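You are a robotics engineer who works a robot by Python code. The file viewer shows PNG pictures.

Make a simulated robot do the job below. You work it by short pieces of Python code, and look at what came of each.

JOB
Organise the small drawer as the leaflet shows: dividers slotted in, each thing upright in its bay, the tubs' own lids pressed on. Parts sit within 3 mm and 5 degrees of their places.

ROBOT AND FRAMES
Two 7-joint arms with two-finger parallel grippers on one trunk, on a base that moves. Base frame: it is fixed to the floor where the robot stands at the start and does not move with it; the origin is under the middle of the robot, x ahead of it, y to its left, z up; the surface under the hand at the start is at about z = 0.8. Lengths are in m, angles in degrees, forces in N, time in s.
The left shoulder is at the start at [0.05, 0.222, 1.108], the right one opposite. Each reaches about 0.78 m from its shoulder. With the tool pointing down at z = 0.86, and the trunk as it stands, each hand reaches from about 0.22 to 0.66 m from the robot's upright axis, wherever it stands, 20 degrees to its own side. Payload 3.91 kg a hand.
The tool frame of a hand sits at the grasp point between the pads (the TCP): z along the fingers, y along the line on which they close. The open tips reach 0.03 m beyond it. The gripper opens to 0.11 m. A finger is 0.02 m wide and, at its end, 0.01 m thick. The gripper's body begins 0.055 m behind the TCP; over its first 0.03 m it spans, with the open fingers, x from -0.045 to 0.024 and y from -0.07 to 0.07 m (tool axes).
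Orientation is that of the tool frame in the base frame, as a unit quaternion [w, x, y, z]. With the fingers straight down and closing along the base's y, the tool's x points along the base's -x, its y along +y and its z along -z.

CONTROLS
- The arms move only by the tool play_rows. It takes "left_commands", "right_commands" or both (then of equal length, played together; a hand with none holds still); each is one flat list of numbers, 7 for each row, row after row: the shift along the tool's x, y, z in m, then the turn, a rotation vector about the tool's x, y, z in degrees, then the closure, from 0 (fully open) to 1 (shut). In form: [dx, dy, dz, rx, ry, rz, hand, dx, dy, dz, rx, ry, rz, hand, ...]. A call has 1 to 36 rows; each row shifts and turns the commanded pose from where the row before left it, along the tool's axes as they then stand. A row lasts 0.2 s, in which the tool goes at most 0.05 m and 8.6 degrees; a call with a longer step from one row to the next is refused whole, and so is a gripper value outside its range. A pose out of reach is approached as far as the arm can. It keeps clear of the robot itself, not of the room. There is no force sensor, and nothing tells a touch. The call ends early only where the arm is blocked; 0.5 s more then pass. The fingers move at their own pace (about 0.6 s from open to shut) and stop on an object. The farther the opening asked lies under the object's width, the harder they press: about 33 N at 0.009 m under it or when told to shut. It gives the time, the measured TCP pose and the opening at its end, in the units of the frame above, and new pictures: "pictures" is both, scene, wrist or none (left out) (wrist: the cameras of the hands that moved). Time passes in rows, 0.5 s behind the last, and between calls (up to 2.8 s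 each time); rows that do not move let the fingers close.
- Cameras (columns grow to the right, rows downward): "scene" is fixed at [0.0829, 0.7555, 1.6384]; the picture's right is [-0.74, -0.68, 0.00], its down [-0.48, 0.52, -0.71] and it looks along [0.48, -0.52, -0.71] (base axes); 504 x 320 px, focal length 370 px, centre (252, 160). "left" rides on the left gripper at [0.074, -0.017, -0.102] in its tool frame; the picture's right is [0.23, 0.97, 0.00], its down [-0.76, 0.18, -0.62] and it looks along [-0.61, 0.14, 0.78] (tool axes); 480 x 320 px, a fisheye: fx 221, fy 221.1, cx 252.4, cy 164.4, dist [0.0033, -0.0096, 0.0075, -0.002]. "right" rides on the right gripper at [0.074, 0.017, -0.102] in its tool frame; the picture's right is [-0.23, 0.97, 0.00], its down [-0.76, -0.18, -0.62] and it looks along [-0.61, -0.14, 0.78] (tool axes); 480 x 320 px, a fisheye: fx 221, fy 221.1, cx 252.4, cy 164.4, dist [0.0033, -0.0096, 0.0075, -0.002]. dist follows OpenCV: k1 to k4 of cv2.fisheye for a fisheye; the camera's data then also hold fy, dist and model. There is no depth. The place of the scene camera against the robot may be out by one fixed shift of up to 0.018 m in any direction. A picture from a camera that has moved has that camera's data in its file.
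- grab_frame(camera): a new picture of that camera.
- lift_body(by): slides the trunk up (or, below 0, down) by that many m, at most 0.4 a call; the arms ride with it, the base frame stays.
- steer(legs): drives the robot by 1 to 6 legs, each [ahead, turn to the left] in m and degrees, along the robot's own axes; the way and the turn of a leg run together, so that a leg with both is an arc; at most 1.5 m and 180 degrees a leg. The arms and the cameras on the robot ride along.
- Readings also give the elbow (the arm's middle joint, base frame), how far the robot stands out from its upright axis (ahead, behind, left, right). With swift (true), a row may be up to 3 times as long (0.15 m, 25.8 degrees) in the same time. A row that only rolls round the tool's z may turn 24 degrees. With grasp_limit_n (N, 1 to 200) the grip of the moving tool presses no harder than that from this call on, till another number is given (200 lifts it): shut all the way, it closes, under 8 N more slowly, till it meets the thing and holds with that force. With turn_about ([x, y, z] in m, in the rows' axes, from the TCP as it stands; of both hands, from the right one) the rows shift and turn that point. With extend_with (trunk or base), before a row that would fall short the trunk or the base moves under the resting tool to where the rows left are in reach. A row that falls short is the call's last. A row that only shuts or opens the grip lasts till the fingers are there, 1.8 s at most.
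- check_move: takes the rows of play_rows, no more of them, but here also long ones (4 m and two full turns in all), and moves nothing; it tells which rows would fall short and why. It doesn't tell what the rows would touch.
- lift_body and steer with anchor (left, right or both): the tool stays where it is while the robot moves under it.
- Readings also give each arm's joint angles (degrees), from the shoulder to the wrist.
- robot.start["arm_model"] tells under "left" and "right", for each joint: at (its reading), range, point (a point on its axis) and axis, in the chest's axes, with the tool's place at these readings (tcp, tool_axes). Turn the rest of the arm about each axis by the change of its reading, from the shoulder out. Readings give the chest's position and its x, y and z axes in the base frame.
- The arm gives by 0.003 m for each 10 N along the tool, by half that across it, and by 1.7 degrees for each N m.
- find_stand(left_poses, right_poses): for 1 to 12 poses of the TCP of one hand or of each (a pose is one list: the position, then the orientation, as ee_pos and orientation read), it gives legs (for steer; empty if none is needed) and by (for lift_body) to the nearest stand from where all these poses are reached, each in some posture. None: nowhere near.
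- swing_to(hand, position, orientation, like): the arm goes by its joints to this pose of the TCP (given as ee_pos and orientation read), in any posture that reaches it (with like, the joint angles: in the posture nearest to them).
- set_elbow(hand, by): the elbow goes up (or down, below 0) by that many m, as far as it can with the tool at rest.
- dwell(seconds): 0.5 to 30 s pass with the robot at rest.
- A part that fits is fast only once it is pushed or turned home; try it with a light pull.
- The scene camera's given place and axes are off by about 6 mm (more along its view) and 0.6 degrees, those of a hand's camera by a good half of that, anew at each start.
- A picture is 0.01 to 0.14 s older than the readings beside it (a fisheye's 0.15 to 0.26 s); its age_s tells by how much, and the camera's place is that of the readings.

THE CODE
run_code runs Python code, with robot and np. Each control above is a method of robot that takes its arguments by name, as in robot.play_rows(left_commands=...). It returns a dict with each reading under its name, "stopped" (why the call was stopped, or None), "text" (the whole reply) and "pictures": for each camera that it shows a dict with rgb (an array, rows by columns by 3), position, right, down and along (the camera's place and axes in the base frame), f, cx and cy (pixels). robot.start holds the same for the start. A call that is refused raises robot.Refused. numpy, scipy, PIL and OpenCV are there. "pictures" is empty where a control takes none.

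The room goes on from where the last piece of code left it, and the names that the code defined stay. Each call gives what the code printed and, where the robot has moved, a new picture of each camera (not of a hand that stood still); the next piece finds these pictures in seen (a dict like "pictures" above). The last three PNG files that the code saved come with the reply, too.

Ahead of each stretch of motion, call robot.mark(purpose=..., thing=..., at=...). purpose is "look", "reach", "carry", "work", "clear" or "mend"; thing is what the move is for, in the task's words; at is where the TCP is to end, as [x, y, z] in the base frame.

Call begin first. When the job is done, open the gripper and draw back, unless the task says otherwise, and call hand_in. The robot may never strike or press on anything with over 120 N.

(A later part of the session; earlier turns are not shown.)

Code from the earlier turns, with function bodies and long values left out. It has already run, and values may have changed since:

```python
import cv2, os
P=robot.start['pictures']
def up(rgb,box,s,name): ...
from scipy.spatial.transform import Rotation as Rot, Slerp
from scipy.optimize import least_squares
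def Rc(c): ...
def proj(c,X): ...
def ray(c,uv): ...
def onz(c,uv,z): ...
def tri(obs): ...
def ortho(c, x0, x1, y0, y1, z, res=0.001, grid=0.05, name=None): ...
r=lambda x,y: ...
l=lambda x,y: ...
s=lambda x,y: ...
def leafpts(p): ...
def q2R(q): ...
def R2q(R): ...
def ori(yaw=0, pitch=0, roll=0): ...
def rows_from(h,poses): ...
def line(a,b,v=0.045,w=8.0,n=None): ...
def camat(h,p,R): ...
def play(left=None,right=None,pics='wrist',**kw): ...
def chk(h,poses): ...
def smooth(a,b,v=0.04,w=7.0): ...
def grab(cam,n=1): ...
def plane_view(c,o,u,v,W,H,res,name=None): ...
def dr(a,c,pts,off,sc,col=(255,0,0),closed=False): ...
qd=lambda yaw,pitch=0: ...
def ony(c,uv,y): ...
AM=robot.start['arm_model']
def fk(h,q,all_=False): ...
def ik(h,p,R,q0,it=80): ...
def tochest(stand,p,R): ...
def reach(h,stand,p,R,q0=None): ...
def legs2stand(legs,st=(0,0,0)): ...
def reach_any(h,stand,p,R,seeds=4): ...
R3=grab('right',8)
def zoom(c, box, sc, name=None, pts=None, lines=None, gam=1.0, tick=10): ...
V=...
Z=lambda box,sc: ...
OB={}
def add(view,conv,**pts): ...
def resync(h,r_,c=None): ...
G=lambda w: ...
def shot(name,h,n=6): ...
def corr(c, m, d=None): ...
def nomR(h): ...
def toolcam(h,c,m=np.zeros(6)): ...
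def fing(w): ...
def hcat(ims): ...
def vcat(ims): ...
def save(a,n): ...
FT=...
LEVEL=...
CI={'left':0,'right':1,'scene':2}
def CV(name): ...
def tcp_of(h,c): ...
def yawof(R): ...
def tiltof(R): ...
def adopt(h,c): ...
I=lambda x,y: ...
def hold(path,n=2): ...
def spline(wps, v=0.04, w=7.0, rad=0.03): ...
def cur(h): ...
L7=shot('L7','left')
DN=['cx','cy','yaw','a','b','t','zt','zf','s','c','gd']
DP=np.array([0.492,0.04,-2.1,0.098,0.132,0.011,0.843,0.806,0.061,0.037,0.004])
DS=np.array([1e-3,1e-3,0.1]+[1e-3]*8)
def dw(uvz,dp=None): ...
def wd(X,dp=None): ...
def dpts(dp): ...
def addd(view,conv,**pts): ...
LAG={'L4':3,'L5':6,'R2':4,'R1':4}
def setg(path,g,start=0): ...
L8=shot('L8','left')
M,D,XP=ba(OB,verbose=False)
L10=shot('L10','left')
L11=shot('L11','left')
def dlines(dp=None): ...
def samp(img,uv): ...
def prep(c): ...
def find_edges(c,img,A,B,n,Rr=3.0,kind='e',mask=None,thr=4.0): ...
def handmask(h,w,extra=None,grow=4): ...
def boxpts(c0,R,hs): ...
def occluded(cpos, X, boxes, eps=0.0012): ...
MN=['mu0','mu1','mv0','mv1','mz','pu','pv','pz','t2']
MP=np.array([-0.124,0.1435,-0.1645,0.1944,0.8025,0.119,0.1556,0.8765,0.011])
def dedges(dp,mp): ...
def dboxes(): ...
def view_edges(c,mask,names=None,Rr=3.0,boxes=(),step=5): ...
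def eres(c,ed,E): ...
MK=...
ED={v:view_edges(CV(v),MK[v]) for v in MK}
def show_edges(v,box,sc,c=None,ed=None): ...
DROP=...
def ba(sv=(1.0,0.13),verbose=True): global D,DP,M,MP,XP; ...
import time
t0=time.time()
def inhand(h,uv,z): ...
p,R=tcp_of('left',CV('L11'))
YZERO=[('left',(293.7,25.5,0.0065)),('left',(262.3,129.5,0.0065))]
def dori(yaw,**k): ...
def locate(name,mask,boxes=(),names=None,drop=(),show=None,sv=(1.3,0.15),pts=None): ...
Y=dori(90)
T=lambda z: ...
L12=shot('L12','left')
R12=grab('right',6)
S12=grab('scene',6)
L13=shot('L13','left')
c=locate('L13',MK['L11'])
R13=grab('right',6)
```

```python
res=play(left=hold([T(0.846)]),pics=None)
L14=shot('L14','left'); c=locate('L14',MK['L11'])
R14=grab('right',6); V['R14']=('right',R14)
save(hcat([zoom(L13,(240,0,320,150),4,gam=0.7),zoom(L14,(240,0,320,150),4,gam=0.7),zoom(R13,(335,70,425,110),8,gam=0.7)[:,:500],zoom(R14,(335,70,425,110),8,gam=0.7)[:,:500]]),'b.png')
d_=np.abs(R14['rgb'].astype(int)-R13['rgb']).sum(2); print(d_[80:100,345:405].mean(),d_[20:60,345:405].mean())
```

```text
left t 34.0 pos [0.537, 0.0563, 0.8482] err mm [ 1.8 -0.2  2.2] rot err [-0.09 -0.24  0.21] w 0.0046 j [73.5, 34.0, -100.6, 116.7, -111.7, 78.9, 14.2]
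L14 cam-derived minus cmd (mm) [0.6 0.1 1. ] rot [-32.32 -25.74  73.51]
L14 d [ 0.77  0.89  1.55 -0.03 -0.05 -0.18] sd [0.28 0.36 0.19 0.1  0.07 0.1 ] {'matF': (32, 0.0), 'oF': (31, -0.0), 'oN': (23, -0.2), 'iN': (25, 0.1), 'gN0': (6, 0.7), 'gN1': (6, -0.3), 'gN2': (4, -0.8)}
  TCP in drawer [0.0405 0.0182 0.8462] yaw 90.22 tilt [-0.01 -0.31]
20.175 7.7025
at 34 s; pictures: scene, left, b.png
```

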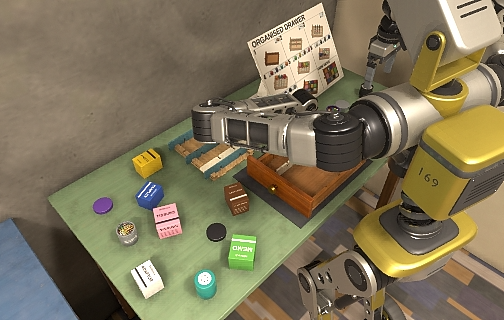

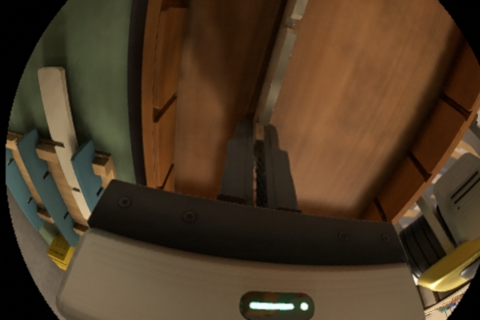

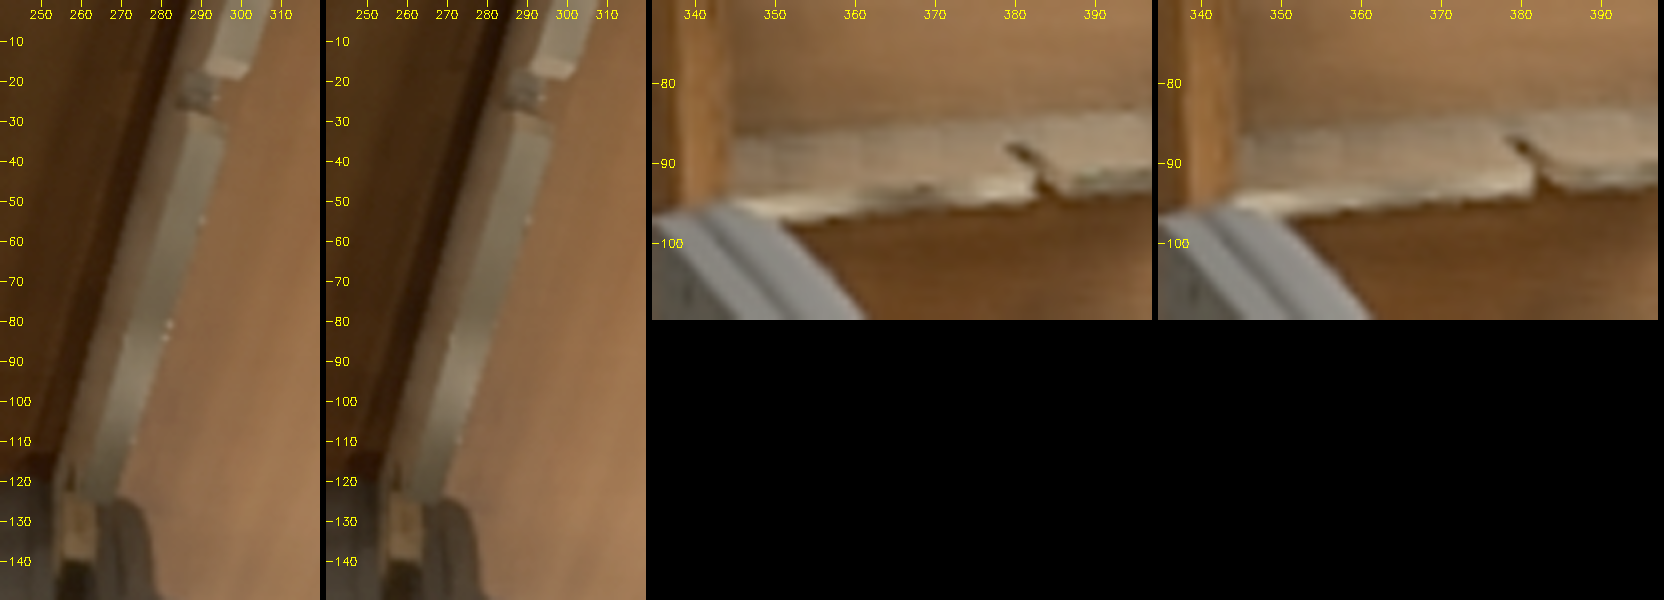

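```python
D['R14']=D['R3'].copy(); print(R14['position'],R3['position'])
cR=locate('R14',MK['R3'],names=['matR','bR','iN','iR','matF','gLN'])
def onu(c,uv,u):
    o=wd(c['position']); d=wd(c['position']+ray(c,uv))-o; return o+d*((u-o[0])/d[:,0])[:,None]
def onv(c,uv,v):
    o=wd(c['position']); d=wd(c['position']+ray(c,uv))-o; return o+d*((v-o[1])/d[:,1])[:,None]
X,e=tri([(CV('L14'),(294.3,25.5)),(cR,(383.4,92.8))]); print(wd(X),e)
print('bottom edge',onu(cR,[(350,85.7),(370,84.2),(390,82.8)],0.0406-0.0023))
print('top far edge',onu(cR,[(355,96.4),(370,95.3),(392,93.7)],0.0406+0.0023))
save(hcat([zoom(L12,(50,45,120,175),7,gam=0.8),zoom(L7,(80,45,140,175),7,gam=0.8),zoom(L8,(310,70,410,200),7,gam=0.8)]),'a.png')
```

```text
[ 0.3878 -0.2017  1.1437] [ 0.3879 -0.2015  1.1438]
R14 d [-0.18 -0.16 -1.6   0.02  0.04  0.14] sd [0.77 0.95 0.93 0.12 0.11 0.12] {'matF': (12, 0.2), 'matR': (27, 0.0), 'bR': (17, 0.1), 'iN': (9, -0.1), 'iR': (15, 0.0)}
  TCP in drawer [-0.0224 -0.2615  1.0431] yaw 2.37 tilt [ 0.05 -0.19]
[ 0.0419 -0.0597  0.842 ] [array([-1.6, -2.7]), array([ 0.6, -0.6])]
bottom edge [[ 0.0383 -0.109   0.8115]
 [ 0.0383 -0.071   0.8121]
 [ 0.0383 -0.0288  0.8113]]
top far edge [[ 0.0429 -0.115   0.8463]
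 [ 0.0429 -0.0891  0.8474]
 [ 0.0429 -0.0473  0.8479]]
at 34 s; pictures: a.png
```

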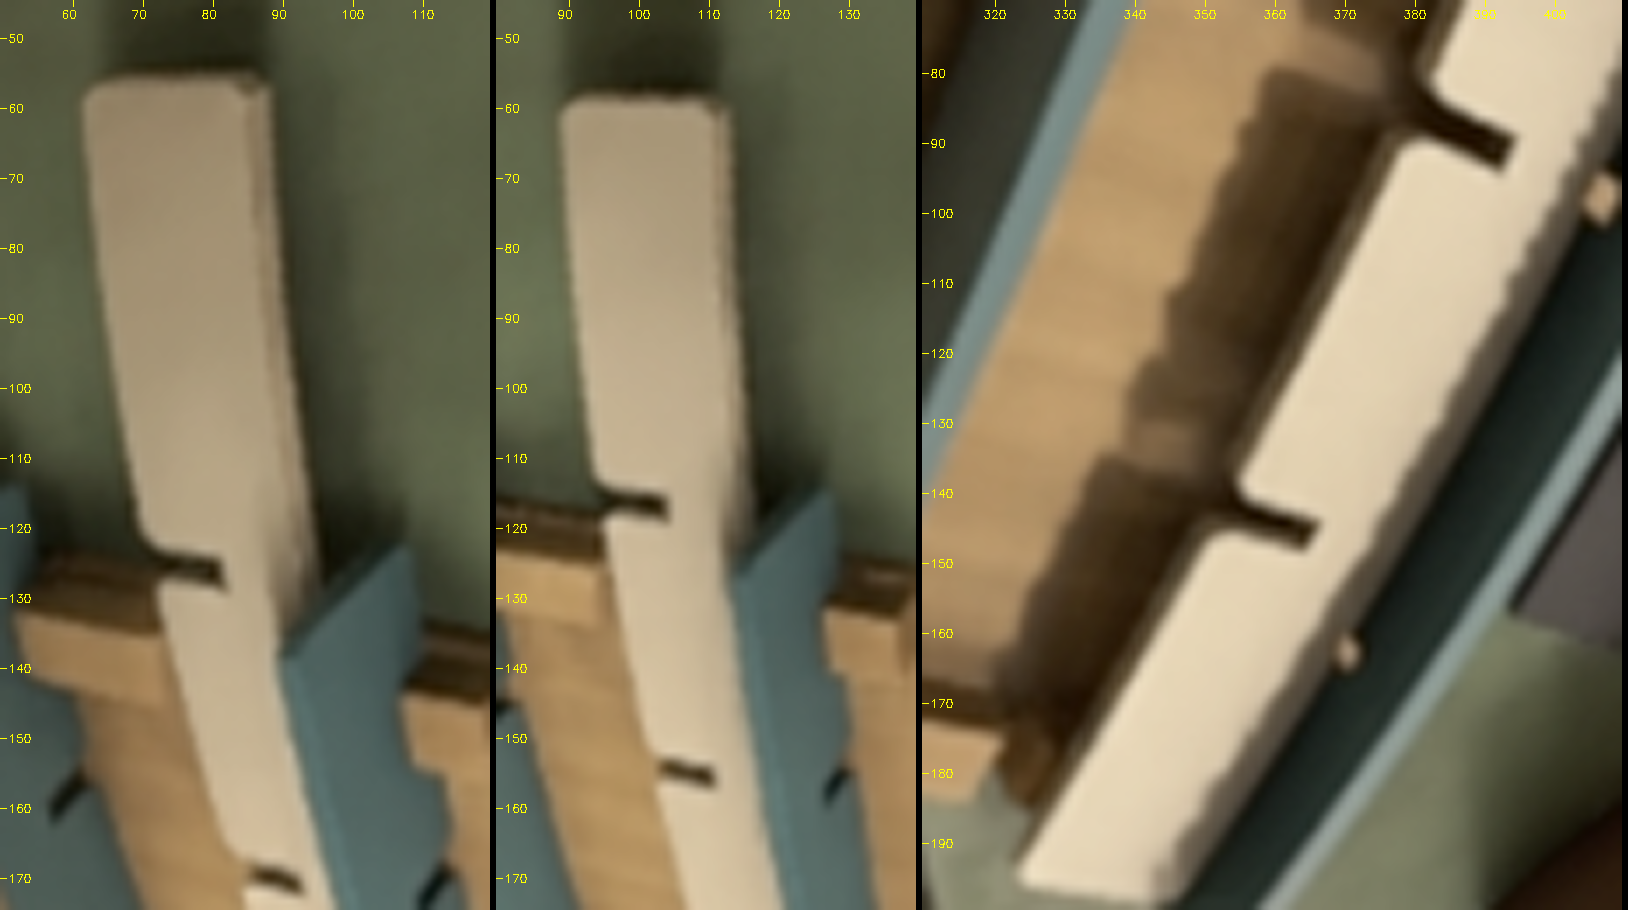

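```python
X,e=tri([(CV('L12'),(92.5,171.3)),(CV('L7'),(111,155.6)),(CV('L8'),(393.7,91.2))]); print('n1 inner',X,wd(X),e); zfl=X[2]; FLAT1=X
for v,pts in[('L12',[(63.4,80),(85.5,80),(89.5,80),(81.5,126.5),(72,55.5)]),('L7',[(90.3,80),(111.5,80),(114,80),(104.3,117.3),(100,58.3)]),('L8',[(368,112),(359,130),(323.5,195.5),(365.5,146),(345,198.5)])]:
    print(v,wd(onz(CV(v),pts,zfl)).round(4).tolist())
# depth of the divider's top in the hand, from the notch spacing and from the top's width
img=prep(L14); tc=toolcam('left',P['left'],M[0])
for z in (0.002,0.0065):
  for nm,cc in(('L10',L10),('L14',L14)):
    img=prep(cc); o=[]
    for y in(-0.0075,-0.0025,0.0025):
        zz=z if y>-0.005 else z+0.03; yy=max(y,-0.0025)
        e=find_edges(tc,img,np.array([0.03,yy,zz]),np.array([0.068,yy,zz]),10,2.5,thr=2)
        o.append(onz(tc,e[:,1:3],zz)[:,1].mean()*1000 if len(e) else np.nan)
    print(z,nm,np.round(o,2))
```

```text
n1 inner [0.7095 0.1523 0.8207] [0.2111 0.1195 0.8207] [array([ 0.5, -0.2]), array([-0.4,  0.1]), array([0.1, 0. ])]
L12 [[0.2285, 0.0084, 0.8207], [0.1978, 0.007, 0.8207], [0.1927, 0.0068, 0.8207], [0.2121, 0.0584, 0.8207], [0.2134, -0.0161, 0.8207]]
L7 [[0.2275, 0.011, 0.8207], [0.1958, 0.0089, 0.8207], [0.1924, 0.0086, 0.8207], [0.2112, 0.0589, 0.8207], [0.2113, -0.0158, 0.8207]]
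L8 [[0.2273, 0.1475, 0.8207], [0.2271, 0.1674, 0.8207], [0.2243, 0.2567, 0.8207], [0.2104, 0.1817, 0.8207], [0.1939, 0.2562, 0.8207]]
0.002 L10 [-3.43 -3.26  1.7 ]
0.002 L14 [-3.29 -3.1   1.74]
0.0065 L10 [-2.88 -2.56  2.61]
0.0065 L14 [-2.73 -2.4   2.72]
at 34 s; pictures: none, as the robot has not moved
```

```python
c=CV('L14'); a,b=DP[3:5]
ls=[dw([[su*a,-b,z],[su*a,b,z]]) for su in(1,-1) for z in(0.8142,0.808,0.8459)]
save(hcat([zoom(c,(135,0,290,200),4.5,gam=0.55,lines=ls),zoom(c,(345,40,480,225),4.5,gam=0.5,lines=ls)]),'a.png')
def shift(a_,b_,box):
    x0,y0,x1,y1=box; A=cv2.cvtColor(a_['rgb'],cv2.COLOR_RGB2GRAY).astype(np.float32)[y0:y1,x0:x1]; B=cv2.cvtColor(b_['rgb'],cv2.COLOR_RGB2GRAY).astype(np.float32)[y0:y1,x0:x1]
    W=np.eye(2,3,dtype=np.float32); cc,W=cv2.findTransformECC(A,B,W,cv2.MOTION_TRANSLATION,(3,100,1e-6),None,3); return W[:,2].round(2),round(cc,3)
print('divider in R',shift(R13,R14,(355,78,400,100)),'background',shift(R13,R14,(385,105,425,135)),shift(R13,R14,(255,105,330,150)))
print('notch in L',shift(L13,L14,(286,8,306,40)),shift(L13,L14,(252,110,268,145)))
```

```text
divider in R (array([-0.69, -0.54], dtype=float32), 0.979) background (array([-0.4, -0.3], dtype=float32), 0.885) (array([ 0.04, -0.02], dtype=float32), 0.999)
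notch in L (array([-0.03,  0.08], dtype=float32), 0.994) (array([0.21, 0.19], dtype=float32), 0.979)
at 34 s; pictures: a.png
```

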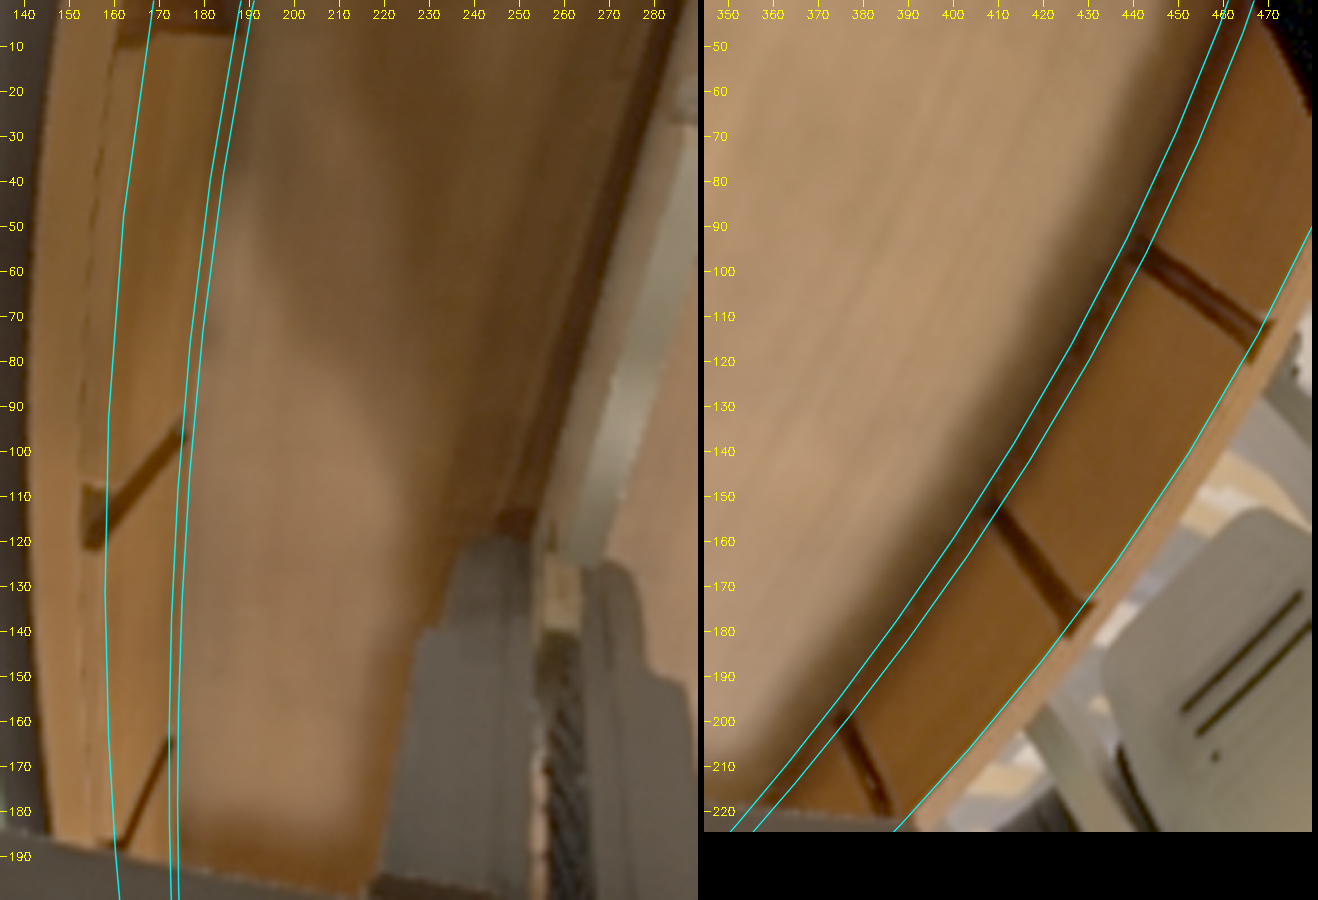

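```python
res=play(left=hold([T(0.8435)]),pics=None)
L15=shot('L15','left'); c=locate('L15',MK['L11'])
R15=grab('right',6)
print('divider in R',shift(R14,R15,(355,78,400,100)),'background',shift(R14,R15,(255,105,330,150)))
print('notch in L',shift(L14,L15,(286,8,306,40)),shift(L14,L15,(252,110,268,145)))
```

```text
left t 34.7 pos [0.5369, 0.0561, 0.8482] err mm [ 1.7 -0.4  4.7] rot err [-0.09 -0.24  0.21] w 0.0046 j [73.4, 33.9, -100.6, 116.6, -111.8, 78.9, 14.1]
L15 cam-derived minus cmd (mm) [ 0.5 -0.1  3.5] rot [-32.31 -25.75  73.5 ]
L15 d [ 1.09 -1.29  0.92  0.02 -0.06 -0.08] sd [0.28 0.33 0.17 0.1  0.07 0.09] {'matF': (32, 0.1), 'oF': (31, -0.1), 'oN': (22, -0.2), 'iN': (24, 0.1), 'gN0': (6, -0.2), 'gN1': (6, -0.0), 'gN2': (3, 1.0)}
  TCP in drawer [0.0406 0.0158 0.8453] yaw 90.16 tilt [-0.07 -0.29]
divider in R (array([-0.28,  0.04], dtype=float32), 0.989) background (array([-0.18, -0.01], dtype=float32), 0.994)
notch in L (array([ 0.01, -0.04], dtype=float32), 0.997) (array([0.06, 0.01], dtype=float32), 0.997)
at 35 s; pictures: scene
```

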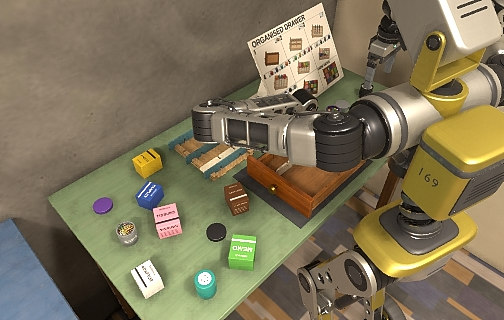

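```python
res=play(left=hold([T(0.8405)],1),pics=None)
res=play(left=hold([T(0.845),T(0.8485)],1),pics=None)
L16=shot('L16','left'); c=locate('L16',MK['L11'])
R16=grab('right',6)
print('divider in R',shift(R15,R16,(355,78,400,100)),'background',shift(R15,R16,(255,105,330,150)))
print('notch in L',shift(L15,L16,(286,8,306,40)),shift(L15,L16,(252,110,268,145)))
```

```text
left t 35.2 pos [0.5369, 0.056, 0.8481] err mm [ 1.7 -0.5  7.6] rot err [-0.17 -0.32  0.21] w 0.0046 j [73.4, 33.9, -100.6, 116.5, -111.8, 78.9, 14.1]
left t 35.9 pos [0.5371, 0.0553, 0.8496] err mm [ 1.9 -1.2  1.1] rot err [-0.   -0.16  0.21] w 0.0046 j [73.7, 34.1, -100.3, 116.8, -111.2, 79.2, 14.1]
L16 cam-derived minus cmd (mm) [ 1.5 -0.8  1.8] rot [-32.46 -25.68  73.54]
L16 d [ 2.92  0.53  0.96 -0.04  0.16  0.08] sd [0.32 0.38 0.22 0.11 0.08 0.1 ] {'matF': (32, 0.0), 'oF': (31, -0.1), 'oN': (26, -0.1), 'gN0': (6, -0.9), 'gN1': (5, 0.4), 'gN2': (5, 1.7)}
  TCP in drawer [0.0388 0.0162 0.8499] yaw 90.16 tilt [-0.02  0.15]
divider in R (array([0.49, 0.45], dtype=float32), 0.985) background (array([0.25, 0.17], dtype=float32), 0.989)
notch in L (array([ 0.01, -0.  ], dtype=float32), 0.999) (array([-0.05,  0.07], dtype=float32), 0.997)
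at 36 s; pictures: scene
```

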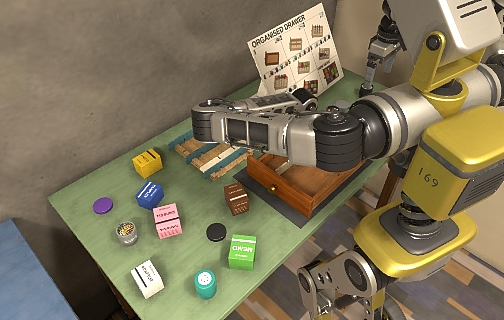

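```python
DP[7]=0.8088
for k in list(OB):
    if k.startswith('@gf') or k.startswith('@fl'): pass
ED.pop('L16'); 
res=play(left=[T(0.8445)],pics=None)
robot.mark(purpose='clear',thing='long divider',at=list(T(0.9)[0]))
g=G(0.022); p=T(0.8445)[0]
res=play(left=[(p,Y,g)],pics=None)
fg=dw([0.2118,0.039,0.0])
robot.mark(purpose='mend',thing='fallen long divider',at=list(fg+[0,0,0.838]))
path=spline([(p,Y,g),(p+[0,0,0.045],Y,g),(p+[0.03,0,0.065],Y,g),(fg+[-0.03,0,0.91],Y,g),(fg+[0,0,0.885],Y,g)],v=0.04)
path=[(a,b,g if i<2 else G(0.052)) for i,(a,b,_) in enumerate(path)]
res=play(left=hold(path),pics=None)
L17=shot('L17','left'); R17=grab('right',6); V['R17']=('right',R17)
c=CV('L17'); zf_=0.8207
zoom(c,(130,0,480,230),4,'a.png',gam=0.7,lines=[dw([[0.2275,-0.016,zf_],[0.1965,-0.016,zf_],[0.1945,0.256,zf_],[0.2255,0.256,zf_],[0.2275,-0.016,zf_]])]);
```

```text
left t 36.4 pos [0.5367, 0.0562, 0.8474] err mm [ 1.5 -0.3  2.9] rot err [-0.09 -0.24  0.21] w 0.0046 j [73.4, 34.0, -100.5, 116.7, -111.9, 79.0, 14.2]
left t 36.9 pos [0.5368, 0.0557, 0.8468] err mm [ 1.6 -0.8  2.3] rot err [-0.09 -0.24  0.21] w 0.0212 j [73.3, 34.0, -100.6, 116.6, -112.0, 78.9, 14.1]
left t 38.8 pos [0.7082, 0.0722, 0.8883] err mm [1.2 0.3 3.3] rot err [-0.25 -0.24  0.21] w 0.0514 j [79.5, 35.4, -93.7, 86.4, -98.3, 79.5, -19.9]
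L17 cam-derived minus cmd (mm) [1.2 1.7 2.3] rot [-32.11 -25.82  73.5 ]
at 39 s; pictures: scene, left, a.png
```

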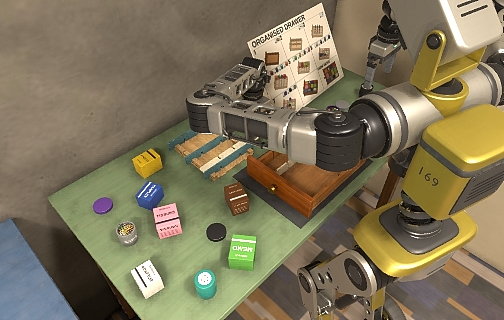

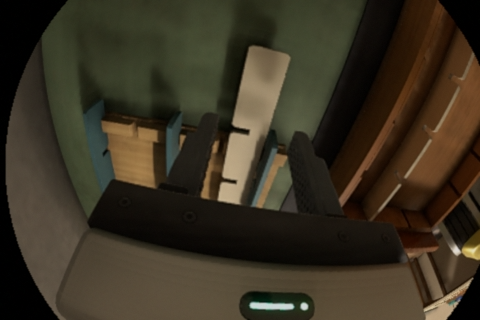

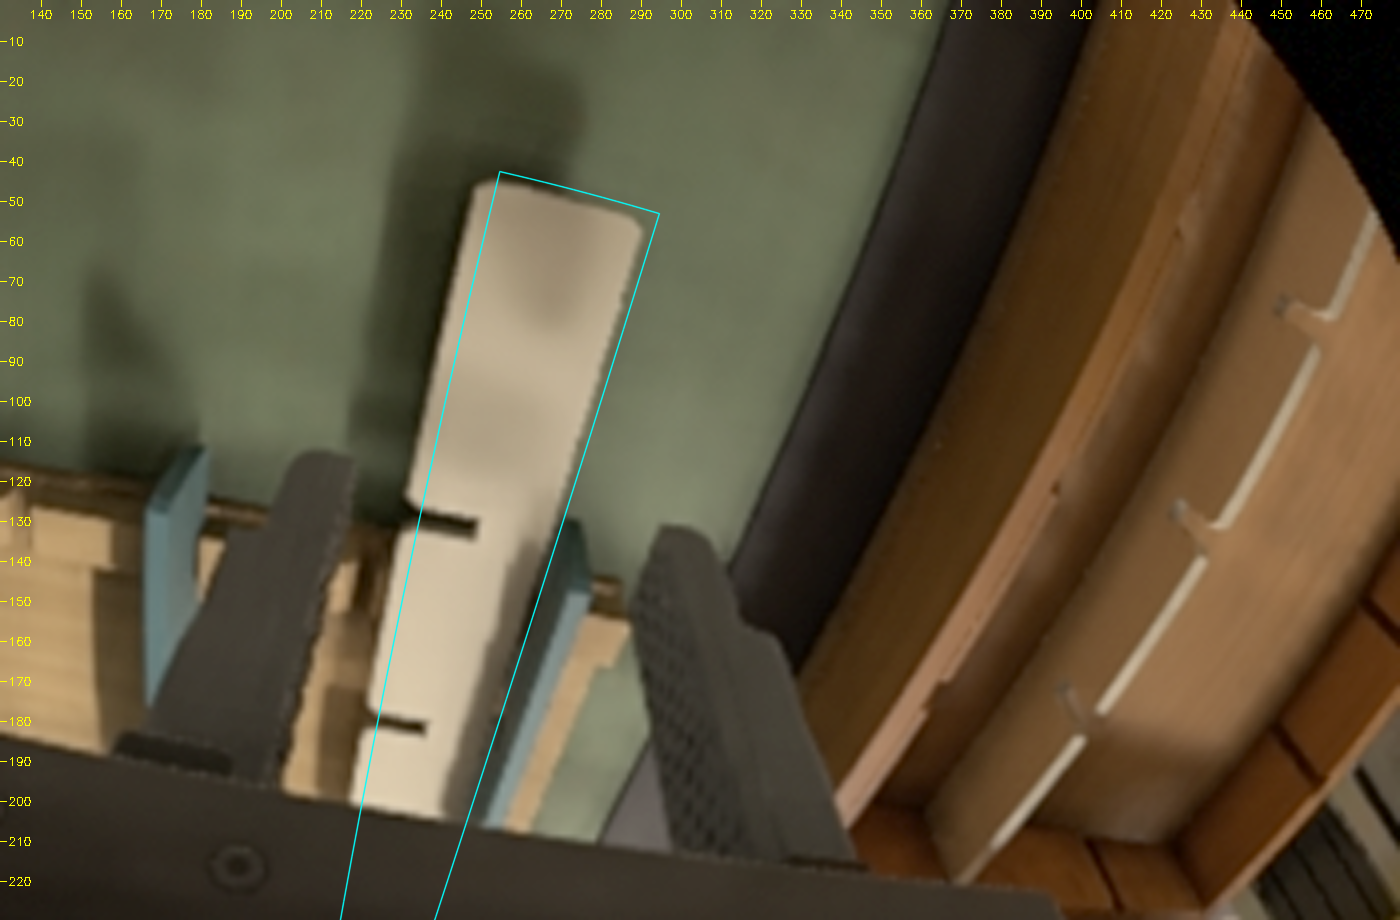

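```python
z4=Z((130,0),4)
pts=[z4(476,529),z4(426,728),z4(562,198),z4(456,260),z4(418,440),z4(628,280),z4(580,440),z4(372,690),z4(353,795)]
for z in(0.064,0.067,0.070):
    q=inhand('left',pts,z); print(z,(q[:,:2]*1000).round(1).tolist(),'end-n1 %.1f n0-n1 %.1f'%((q[2,0]-q[1,0])*1000,(q[0,0]-q[1,0])*1000))
p,R=tcp_of('left',CV('L17')); print(wd(p),yawof(R)-DP[2],tiltof(R))
STAND=(0.1892,0.0836,-20.1,0.0705)
def track(h,path,q0,stand=None):
    q=np.array(q0,float); worst=0
    for p,R,g in path:
        q,e=reach(h,stand or STAND,p,R,q); worst=max(worst,e)
    return q.round(0),round(worst,4)
def horiz(az):
    d=np.array([np.cos(np.radians(az)),np.sin(np.radians(az)),0]); y=np.array([0,0,-1.]); return Rot.from_matrix(np.c_[np.cross(y,d),y,d])
for az,pos in[(-30,[0.60,0.04,0.97]),(-45,[0.57,0.03,0.97]),(-60,[0.53,0.03,0.97]),(-60,[0.5,-0.02,0.97]),(-75,[0.48,0.0,0.97])]:
    RH=horiz(az); pth=spline([cur('left'),([0.7,0.07,0.95],Y,1),(pos,RH,1)])
    mid=np.array(pos)+RH.apply([-0.097,0,0.02]); pr=spline([cur('right'),(mid+[0,0,0.08],ori(az-90),0),(mid+[0,0,0.0225],ori(az-90),0)],w=8)
    print(az,len(pth),track('left',pth,res['left_joint angles']),chk('left',pth)[:150],'|',mid.round(3),len(pr),track('right',pr,res['right_joint angles']))
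```

```text
0.064 [[-19.4, -0.5], [-80.3, 0.0], [54.4, -1.2], [37.9, -17.5], [-1.2, -16.9], [42.1, 15.2], [6.7, 15.7], [-70.7, -15.7], [-110.8, -15.4]] end-n1 134.7 n0-n1 60.9
0.067 [[-21.1, -0.1], [-83.1, 0.4], [54.0, -0.9], [37.2, -17.4], [-2.5, -16.9], [41.5, 15.8], [5.4, 16.3], [-73.3, -15.6], [-114.2, -15.3]] end-n1 137.1 n0-n1 62.0
0.07 [[-22.8, 0.2], [-85.9, 0.7], [53.6, -0.6], [36.5, -17.4], [-3.9, -16.8], [40.9, 16.4], [4.2, 16.9], [-75.9, -15.5], [-117.5, -15.2]] end-n1 139.5 n0-n1 63.1
[0.2135 0.0405 0.887 ] 90.08585474012375 [-0.1334 -0.361 ]
-30 16 (array([ 107.,   -3., -144.,  133., -161.,  112.,   64.]), np.float64(0.0584)) left hand would fall short: row 12, 13, 14, 15, 16 (row 12: joint 3, 5 at its end (1 is at the shoulder); short by 0.006 m and 7.0 degrees; another po | [0.666 0.114 0.97 ] 18 (array([ 96., -20., -99.,  51., -79.,  82.,  -7.]), np.float64(0.0269))
-45 17 (array([ 111.,  -11., -144.,  139., -161.,  112.,   68.]), np.float64(0.0807)) left hand would fall short: row 11, 12, 13, 14, 15, 16, 17 (row 11: joint 5 at its end (1 is at the shoulder); short by 0.006 m and 4.0 degrees; anoth | [0.653 0.084 0.97 ] 20 (array([  97.,  -19., -101.,   53.,  -77.,   84.,    6.]), np.float64(0.0002))
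-60 18 (array([ -31.,    5.,  -11.,  136., -117.,   32., -150.]), np.float64(0.0144)) left hand would fall short: row 12, 13, 14, 15, 16, 17, 18 (row 12: joint 5 at its end (1 is at the shoulder); short by 0.011 m and 6.0 degrees; anoth | [0.624 0.061 0.97 ] 22 (array([  99.,  -11., -102.,   68.,  -76.,   81.,   27.]), np.float64(0.0002))
-60 18 (array([ -30.,    2.,  -24.,  135., -135.,   26., -142.]), np.float64(0.0356)) left hand would fall short: row 11, 12, 13, 14, 15, 16, 17, 18 (row 11: joint 5 at its end (1 is at the shoulder); short by 0.003 m and 2.0 degrees; a | [0.594 0.011 0.97 ] 22 (array([ 101.,    1., -102.,   84.,  -78.,   80.,   31.]), np.float64(0.0003))
-75 19 (array([ -10.,   41.,  -41.,  136., -161.,    8.,  -87.]), np.float64(0.0066)) every row is in reach | [0.579 0.006 0.97 ] 23 (array([ 102.,    3., -103.,   89.,  -78.,   78.,   49.]), np.float64(0.0002))
at 39 s; pictures: scene
```

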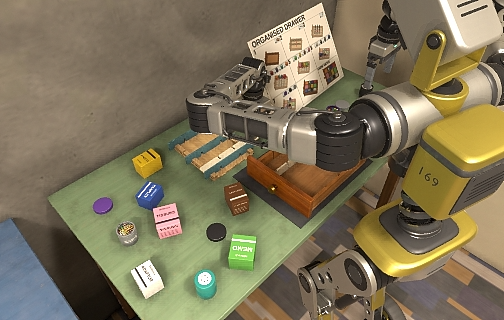

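```python
def margin(h,q): rg=np.array(AM[h]['range']); return np.minimum(q-rg[:,0],rg[:,1]-q).min()
LR=Rot.from_matrix(np.array([[-1,0,0],[0,0,1],[0,1,0]]).T)
def hov(az,tilt,pos):
    RL=Rot.from_euler('z',az,degrees=True)*Rot.from_euler('y',-tilt,degrees=True)*ori(90); pos=np.array(pos)
    return pos,RL,pos+RL.apply([-0.097,-0.023,0.0185]),RL*LR
for az in(-45,-60,-80):
  for tilt in(55,70):
    for pos in([0.5,-0.03,0.96],[0.53,0.0,0.96],[0.5,-0.08,0.96]):
        pL,RL,pR,RR=hov(az,tilt,pos)
        pth=spline([cur('left'),([0.69,0.07,0.93],Y,1),(pL,RL,1)],w=8); pr=spline([cur('right'),(pR-RR.apply([0,0,0.06]),RR,0),(pR,RR,0)],w=8)
        ql,el=track('left',pth,res['left_joint angles']); qr,er=track('right',pr,res['right_joint angles'])
        print(az,tilt,pos,ql,el,margin('left',ql),'|',qr,er,margin('right',qr))
```

```text
-45 55 [0.5, -0.03, 0.96] [ 108.    4. -132.  140. -161.   83.   44.] 0.0002 3.0 | [  90.    2. -102.   65.  -49.   83.   -8.] 0.0 25.0
-45 55 [0.53, 0.0, 0.96] [ 123.   -4. -144.  141. -161.   72.   61.] 0.0125 3.0 | [  88.   -9. -101.   48.  -49.   87.  -12.] 0.0001 14.0
-45 55 [0.5, -0.08, 0.96] [  91.    8. -117.  131. -161.   87.   23.] 0.0002 3.0 | [  91.    8. -103.   67.  -50.   85.  -12.] 0.0003 30.0
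-45 70 [0.5, -0.03, 0.96] [ 115.  -20. -144.  139. -161.   96.   72.] 0.012 3.0 | [  95.    2. -102.   75.  -61.   78.    3.] 0.0003 25.0
-45 70 [0.53, 0.0, 0.96] [ 116.  -13. -144.  141. -161.   95.   68.] 0.0312 3.0 | [  94.   -7. -101.   61.  -61.   81.   -1.] 0.0003 16.0
-45 70 [0.5, -0.08, 0.96] [ 114.  -20. -140.  130. -161.   91.   65.] 0.0036 3.0 | [  95.   10. -102.   79.  -62.   80.   -1.] 0.0003 33.0
-60 55 [0.5, -0.03, 0.96] [  59.   38.  -86.  141. -161.   74.  -26.] 0.0232 3.0 | [  91.   10. -103.   72.  -49.   74.    2.] 0.0003 33.0
-60 55 [0.53, 0.0, 0.96] [  13.   31.  -42.  141. -161.   72.  -68.] 0.0091 3.0 | [  90.    0. -102.   58.  -48.   77.    0.] 0.0003 23.0
-60 55 [0.5, -0.08, 0.96] [ 104.   12. -125.  133. -161.   65.   21.] 0.014 3.0 | [  91.   16. -103.   72.  -49.   77.   -2.] 0.0003 38.0
-60 70 [0.5, -0.03, 0.96] [ -32.  -20.  -21.  140. -161.   59. -138.] 0.0264 3.0 | [  96.    8. -103.   79.  -62.   73.   15.] 0.0003 31.0
-60 70 [0.53, 0.0, 0.96] [ -22.   -5.  -17.  141. -156.   59. -123.] 0.0155 3.0 | [  95.   -1. -102.   66.  -61.   76.   12.] 0.0003 22.0
-60 70 [0.5, -0.08, 0.96] [ 131.  -20. -144.  133. -161.   77.   79.] 0.061 3.0 | [  96.   15. -103.   81.  -63.   75.   10.] 0.0003 38.0
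-80 55 [0.5, -0.03, 0.96] [  71.   46. -100.  138. -159.   44.  -35.] 0.0 5.0 | [  94.   20. -106.   84.  -51.   60.   19.] 0.0002 41.0
-80 55 [0.53, 0.0, 0.96] [  71.   55.  -98.  137. -151.   35.  -44.] 0.0 7.0 | [  92.   12. -105.   73.  -50.   62.   18.] 0.0002 35.0
-80 55 [0.5, -0.08, 0.96] [  73.   34. -100.  131. -158.   47.  -31.] 0.0 6.0 | [  93.   26. -105.   83.  -50.   65.   13.] 0.0002 42.0
-80 70 [0.5, -0.03, 0.96] [  25.   47.  -62.  136. -161.   34.  -64.] 0.0002 3.0 | [  98.   16. -105.   87.  -65.   66.   33.] 0.0003 39.0
-80 70 [0.53, 0.0, 0.96] [  37.   58.  -71.  135. -161.   23.  -55.] 0.0001 3.0 | [  97.    8. -104.   76.  -63.   67.   31.] 0.0003 31.0
-80 70 [0.5, -0.08, 0.96] [  27.   34.  -62.  130. -161.   40.  -67.] 0.0001 3.0 | [  97.   23. -105.   87.  -65.   68.   28.] 0.0003 42.0
at 39 s; pictures: none, as the robot has not moved
```

```python
LR=Rot.from_matrix(np.array([[1,0,0],[0,0,-1],[0,1,0]]).T)
for az in(-80,-95,-110):
  for tilt in(42,52):
    for pos in([0.52,-0.02,0.96],[0.49,-0.06,0.96]):
        pL,RL,pR,RR=hov(az,tilt,pos)
        pth=spline([cur('left'),([0.69,0.07,0.93],Y,1),(pL,RL,1)],w=8); pr=spline([cur('right'),(pR-RR.apply([0,0,0.06]),RR,0),(pR,RR,0)],w=8)
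        ql,el=track('left',pth,res['left_joint angles']); qr,er=track('right',pr,res['right_joint angles'])
        print(az,tilt,pos,len(pth),ql,el,margin('left',ql),'|',len(pr),qr,er,margin('right',qr))
```

```text
-80 42 [0.52, -0.02, 0.96] 13 [  79.   44.  -97.  135. -134.   51.  -47.] 0.0003 9.0 | 9 [  74.   19.  -82.   73.  -59.   72. -166.] 0.0 6.0
-80 42 [0.49, -0.06, 0.96] 13 [  79.   32.  -98.  133. -138.   57.  -37.] 0.0 11.0 | 9 [  74.   29.  -83.   82.  -57.   71. -167.] 0.0 5.0
-80 52 [0.52, -0.02, 0.96] 14 [  74.   48.  -99.  136. -149.   42.  -42.] 0.0 8.0 | 9 [  79.   18.  -85.   76.  -66.   73. -158.] 0.0 14.0
-80 52 [0.49, -0.06, 0.96] 14 [  74.   36. -100.  135. -155.   50.  -32.] 0.0 9.0 | 8 [  79.   27.  -85.   85.  -65.   72. -158.] 0.0 14.0
-95 42 [0.52, -0.02, 0.96] 15 [  78.   46.  -95.  129. -114.   44.  -76.] 0.0 15.0 | 9 [  74.   30.  -83.   86.  -63.   59. -151.] 0.0 21.0
-95 42 [0.49, -0.06, 0.96] 15 [  79.   36.  -96.  128. -122.   47.  -64.] 0.0003 16.0 | 9 [  74.   39.  -84.   93.  -61.   59. -154.] 0.0 18.0
-95 52 [0.52, -0.02, 0.96] 16 [  76.   50.  -98.  130. -120.   30.  -76.] 0.0 14.0 | 8 [  79.   27.  -86.   88.  -71.   63. -142.] 0.0 30.0
-95 52 [0.49, -0.06, 0.96] 16 [  75.   40.  -98.  130. -133.   35.  -60.] 0.0003 14.0 | 8 [  79.   36.  -86.   95.  -69.   63. -144.] 0.0 28.0
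-110 42 [0.52, -0.02, 0.96] 17 [  75.   45.  -90.  123.  -93.   46. -107.] 0.0 21.0 | 9 [  74.   39.  -86.   99.  -73.   46. -133.] 0.0 39.0
-110 42 [0.49, -0.06, 0.96] 17 [  77.   36.  -92.  122. -101.   45.  -95.] 0.0 22.0 | 9 [  74.   48.  -87.  105.  -68.   47. -139.] 0.0 33.0
-110 52 [0.52, -0.02, 0.96] 17 [  71.   49.  -90.  122.  -86.   36. -118.] 0.0 22.0 | 8 [  79.   36.  -88.   99.  -80.   54. -123.] 0.0003 45.0
-110 52 [0.49, -0.06, 0.96] 17 [  74.   40.  -94.  122.  -99.   33. -102.] 0.0 22.0 | 8 [  79.   45.  -88.  105.  -77.   54. -127.] 0.0 39.0
at 39 s; pictures: none, as the robot has not moved
```

```python
p,R,_=cur('left'); R2_=R*Rot.from_euler('z',-0.8,degrees=True); g=G(0.052)
pg=p+R.apply([-0.0003,-0.0008,0.048])
path=[(pg+[0,0,0.03],R2_,g),(pg+[0,0,0.01],R2_,g),(pg,R2_,g)]
res=play(left=path,pics=None)
res=play(left=[(pg,R2_,1.0)],pics=None,grasp_limit_n=16)
res=play(left=hold([(pg+[0.0005,0,0.004],R2_,1.0),(pg+[0.002,0,0.012],R2_,1.0)]),pics=None)
L18=shot('L18','left')
zoom(L18,(130,0,420,230),4,'a.png',gam=0.7);
```

```text
left t 39.9 pos [0.7095, 0.0719, 0.8405] err mm [ 1.7 -0.3  3.5] rot err [-0.25 -0.4   0.06] w 0.0514 j [74.8, 33.5, -95.4, 82.1, -101.3, 74.5, -20.7]
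left t 41.0 pos [0.7091, 0.0718, 0.8405] err mm [ 1.3 -0.4  3.5] rot err [-0.25 -0.4  -0.1 ] w 0.0312 j [74.8, 33.5, -95.4, 82.2, -101.3, 74.5, -20.6]
left t 41.9 pos [0.7119, 0.0734, 0.8512] err mm [2.1 1.2 2.2] rot err [-0.25 -0.4   0.06] w 0.0312 j [75.9, 34.1, -94.8, 82.9, -100.5, 75.8, -20.8]
L18 cam-derived minus cmd (mm) [0.7 1.7 2.7] rot [-32.09 -25.66  73.66]
at 42 s; pictures: scene, left, a.png
```

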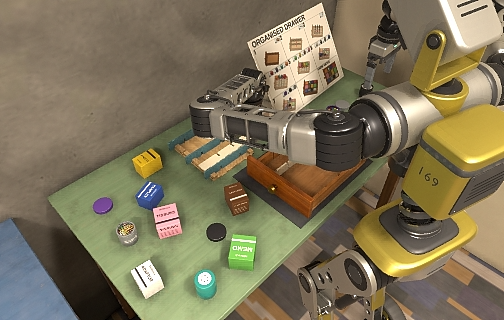

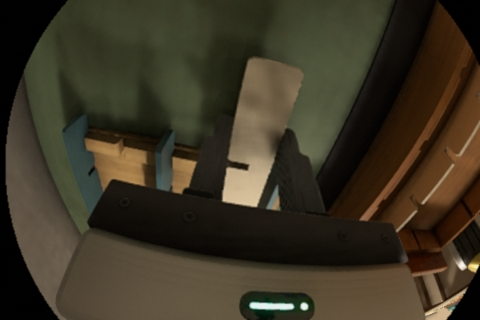

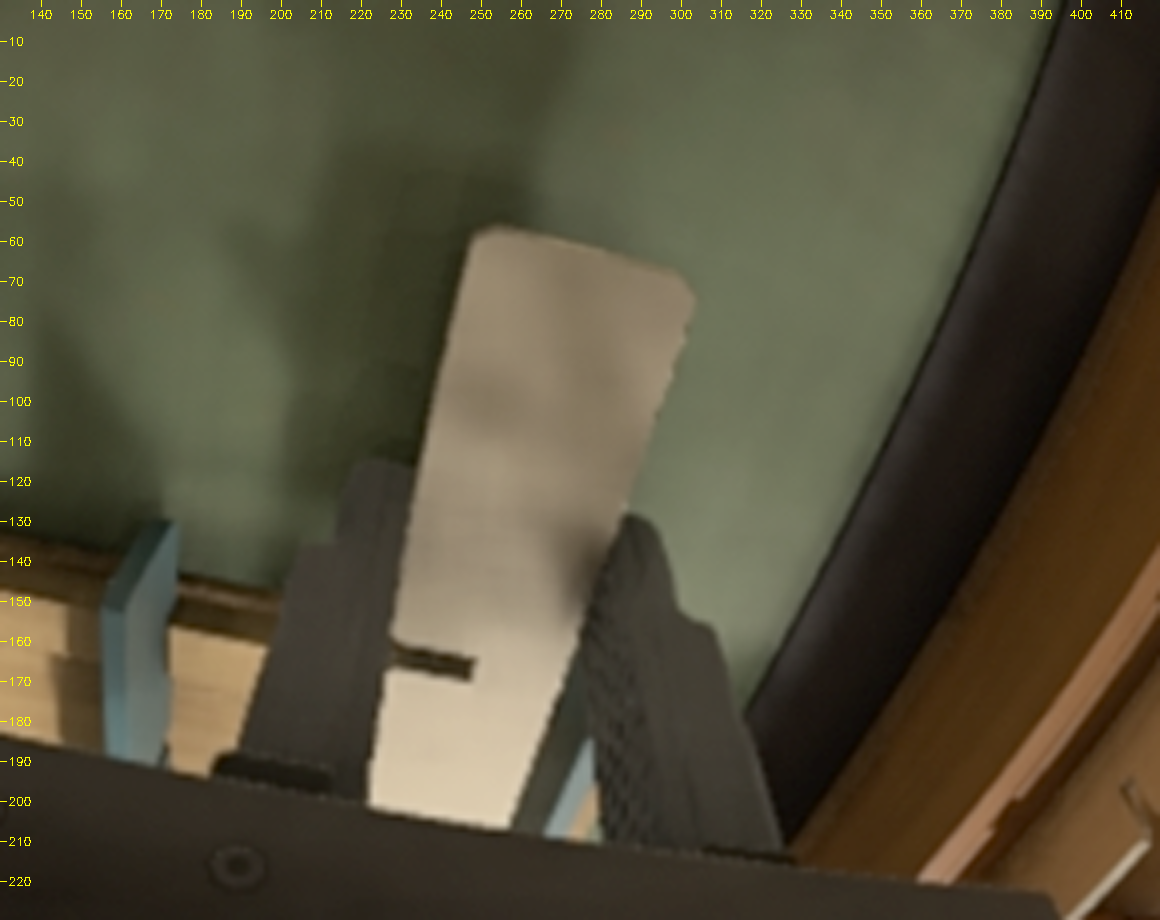

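```python
z4=Z((130,0),4)
pts=[z4(474,668),z4(590,247),z4(455,310),z4(410,520),z4(675,365),z4(632,480),z4(374,760),z4(528,780)]
for z in(0.015,0.018): 
    q=inhand('left',pts,z); print(z,(q[:,:2]*1000).round(1).tolist(),'end-n0 %.1f'%((q[1,0]-q[0,0])*1000))
pL,RL,pR,RR=hov(-95,50,[0.49,-0.02,0.95])
p,R,_=cur('left')
pth=spline([cur('left'),(p+[0,0,0.05],R,1),([0.67,0.065,0.94],Slerp([0,1],Rot.concatenate([R,RL]))(0.12),1),(pL,RL,1)],v=0.03,w=7)
pr=line(cur('right'),(pR-RR.apply([0,0,0.06]),RR,0),n=len(pth)-4); pr=[cur('right')]*4+[(a,b,G(0.026)) for a,b,_ in pr]
print(len(pth),robot.check_move(left_commands=rows_from('left',pth),right_commands=rows_from('right',pr))['text'])
print([round(float((a+b.apply([-0.216,0,0.02]))[2]),3) for a,b,_ in pth])
robot.mark(purpose='mend',thing='fallen long divider',at=list(pL))
res=play(left=hold(pth),right=hold(pr),pics=None)
L19=shot('L19','left'); R19=shot('R19','right')
zoom(R19,(100,0,420,230),4,'a.png',gam=0.8);
```

```text
0.015 [[-18.5, -0.3], [55.3, -1.3], [42.1, -16.7], [7.9, -16.4], [42.0, 15.2], [22.7, 14.8], [-45.2, -13.9], [-43.5, 16.1]] end-n0 73.8
0.018 [[-20.9, 0.2], [54.7, -0.8], [41.3, -16.6], [6.2, -16.3], [41.1, 16.0], [21.3, 15.7], [-48.2, -13.8], [-46.6, 17.0]] end-n0 75.6
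18 every row is in reach
[0.845, 0.874, 0.889, 0.901, 0.898, 0.892, 0.888, 0.886, 0.885, 0.886, 0.888, 0.891, 0.897, 0.903, 0.911, 0.921, 0.931, 0.937]
left t 46.0 pos [0.4906, -0.0215, 0.9519] err mm [ 0.6 -1.5  1.9] rot err [-0.37 -0.31  0.22] w 0.0312 j [74.0, 48.1, -99.1, 134.5, -131.8, 35.0, -65.2]
right t 46.0 pos [0.5811, -0.0967, 1.0017] err mm [ 0.4 -1.   0. ] rot err [ 0.16 -0.16  0.06] w 0.0266 j [79.7, 37.9, -81.8, 97.4, -67.3, 65.8, -142.4]
L19 cam-derived minus cmd (mm) [ 1.5  0.4 -1.3] rot [-32.49 -26.31  73.78]
R19 cam-derived minus cmd (mm) [-2.1 -1.5  0.1] rot [-27.71 -34.62  98.58]
at 46 s; pictures: scene, right, left, a.png
```

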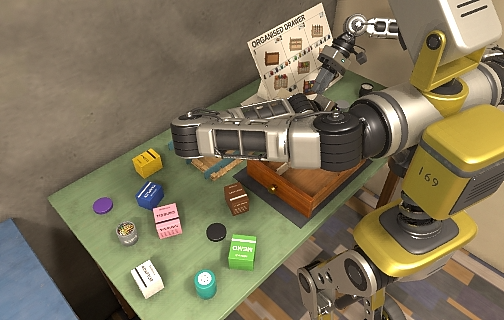

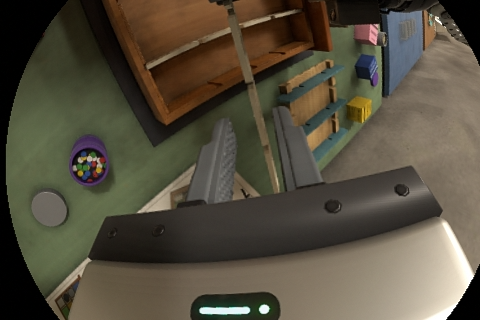

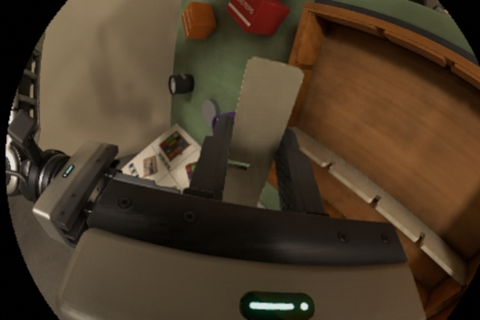

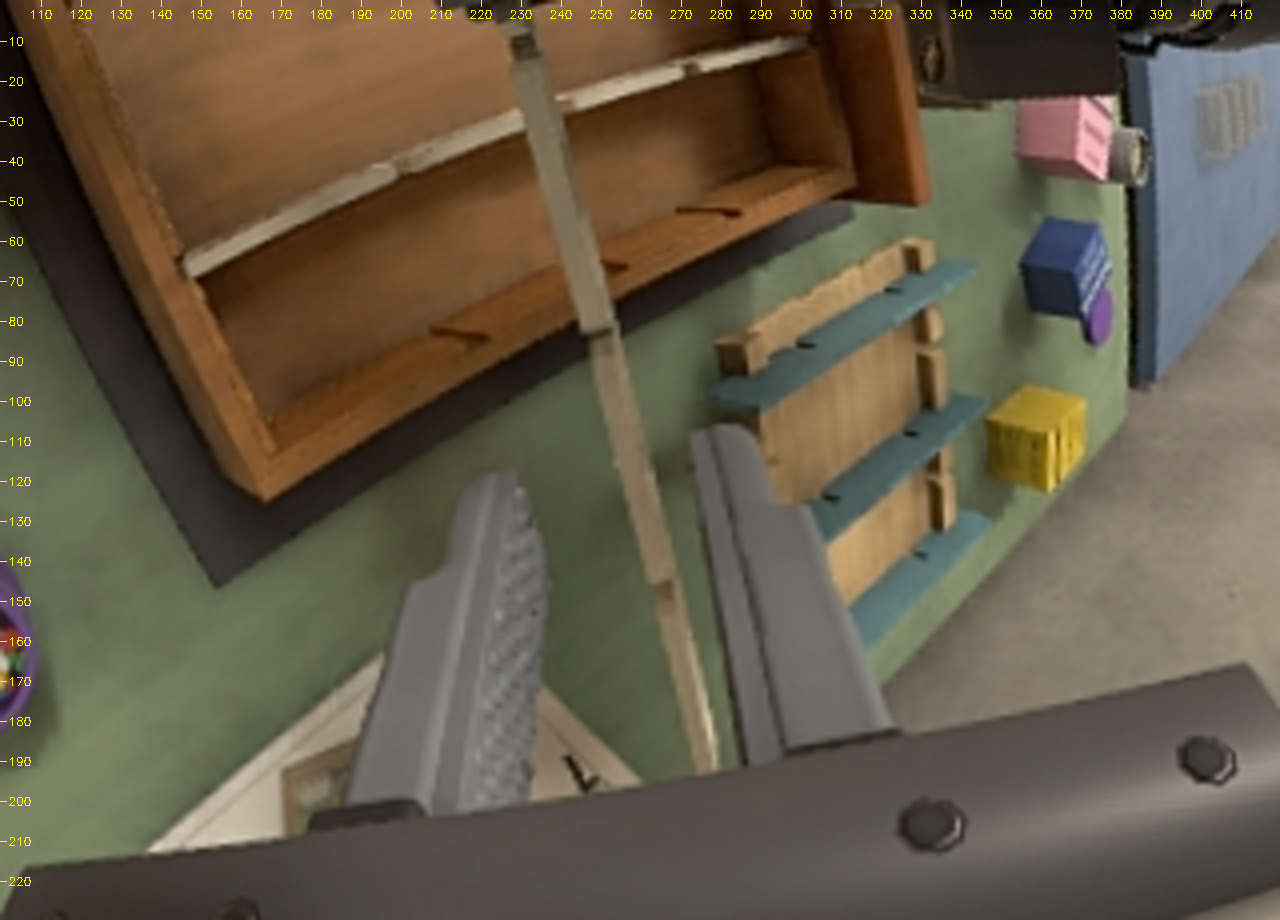

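```python
save(hcat([zoom(R19,(218,0,250,36),12,gam=0.9,tick=5),zoom(R19,(235,66,267,102),12,gam=0.9,tick=5),zoom(R19,(252,130,284,166),12,gam=0.9,tick=5),zoom(R19,(260,165,292,201),12,gam=0.9,tick=5)]),'a.png')
print(shift(L18,L19,(232,158,254,174)))
pl,Rl=tcp_of('left',CV('L19')); pr_,Rr_=tcp_of('right',CV('R19'))
for n in range(3):
    X=pl+Rl.apply([-0.0192-0.061*n,-0.0158+0.0012*n,0.0185]); print(Rr_.inv().apply(X-pr_),proj(CV('R19'),X))
```

```text
Traceback (most recent call last):
  File "code51", line 3, in <module>
    print(shift(L18,L19,(232,158,254,174)))
          ~~~~~^^^^^^^^^^^^^^^^^^^^^^^^^^^
  File "code42", line 7, in shift
    W=np.eye(2,3,dtype=np.float32); cc,W=cv2.findTransformECC(A,B,W,cv2.MOTION_TRANSLATION,(3,100,1e-6),None,3); return W[:,2].round(2),round(cc,3)
                                         ~~~~~~~~~~~~~~~~~~~~^^^^^^^^^^^^^^^^^^^^^^^^^^^^^^^^^^^^^^^^^^^^^^^^^^
cv2.error: OpenCV(4.12.0) /io/opencv/modules/video/src/ecc.cpp:589: error: (-7:Iterations do not converge) The algorithm stopped before its convergence. The correlation is going to be minimized. Images may be uncorrelated or non-overlapped in function 'findTransformECC'
at 46 s; pictures: a.png
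```

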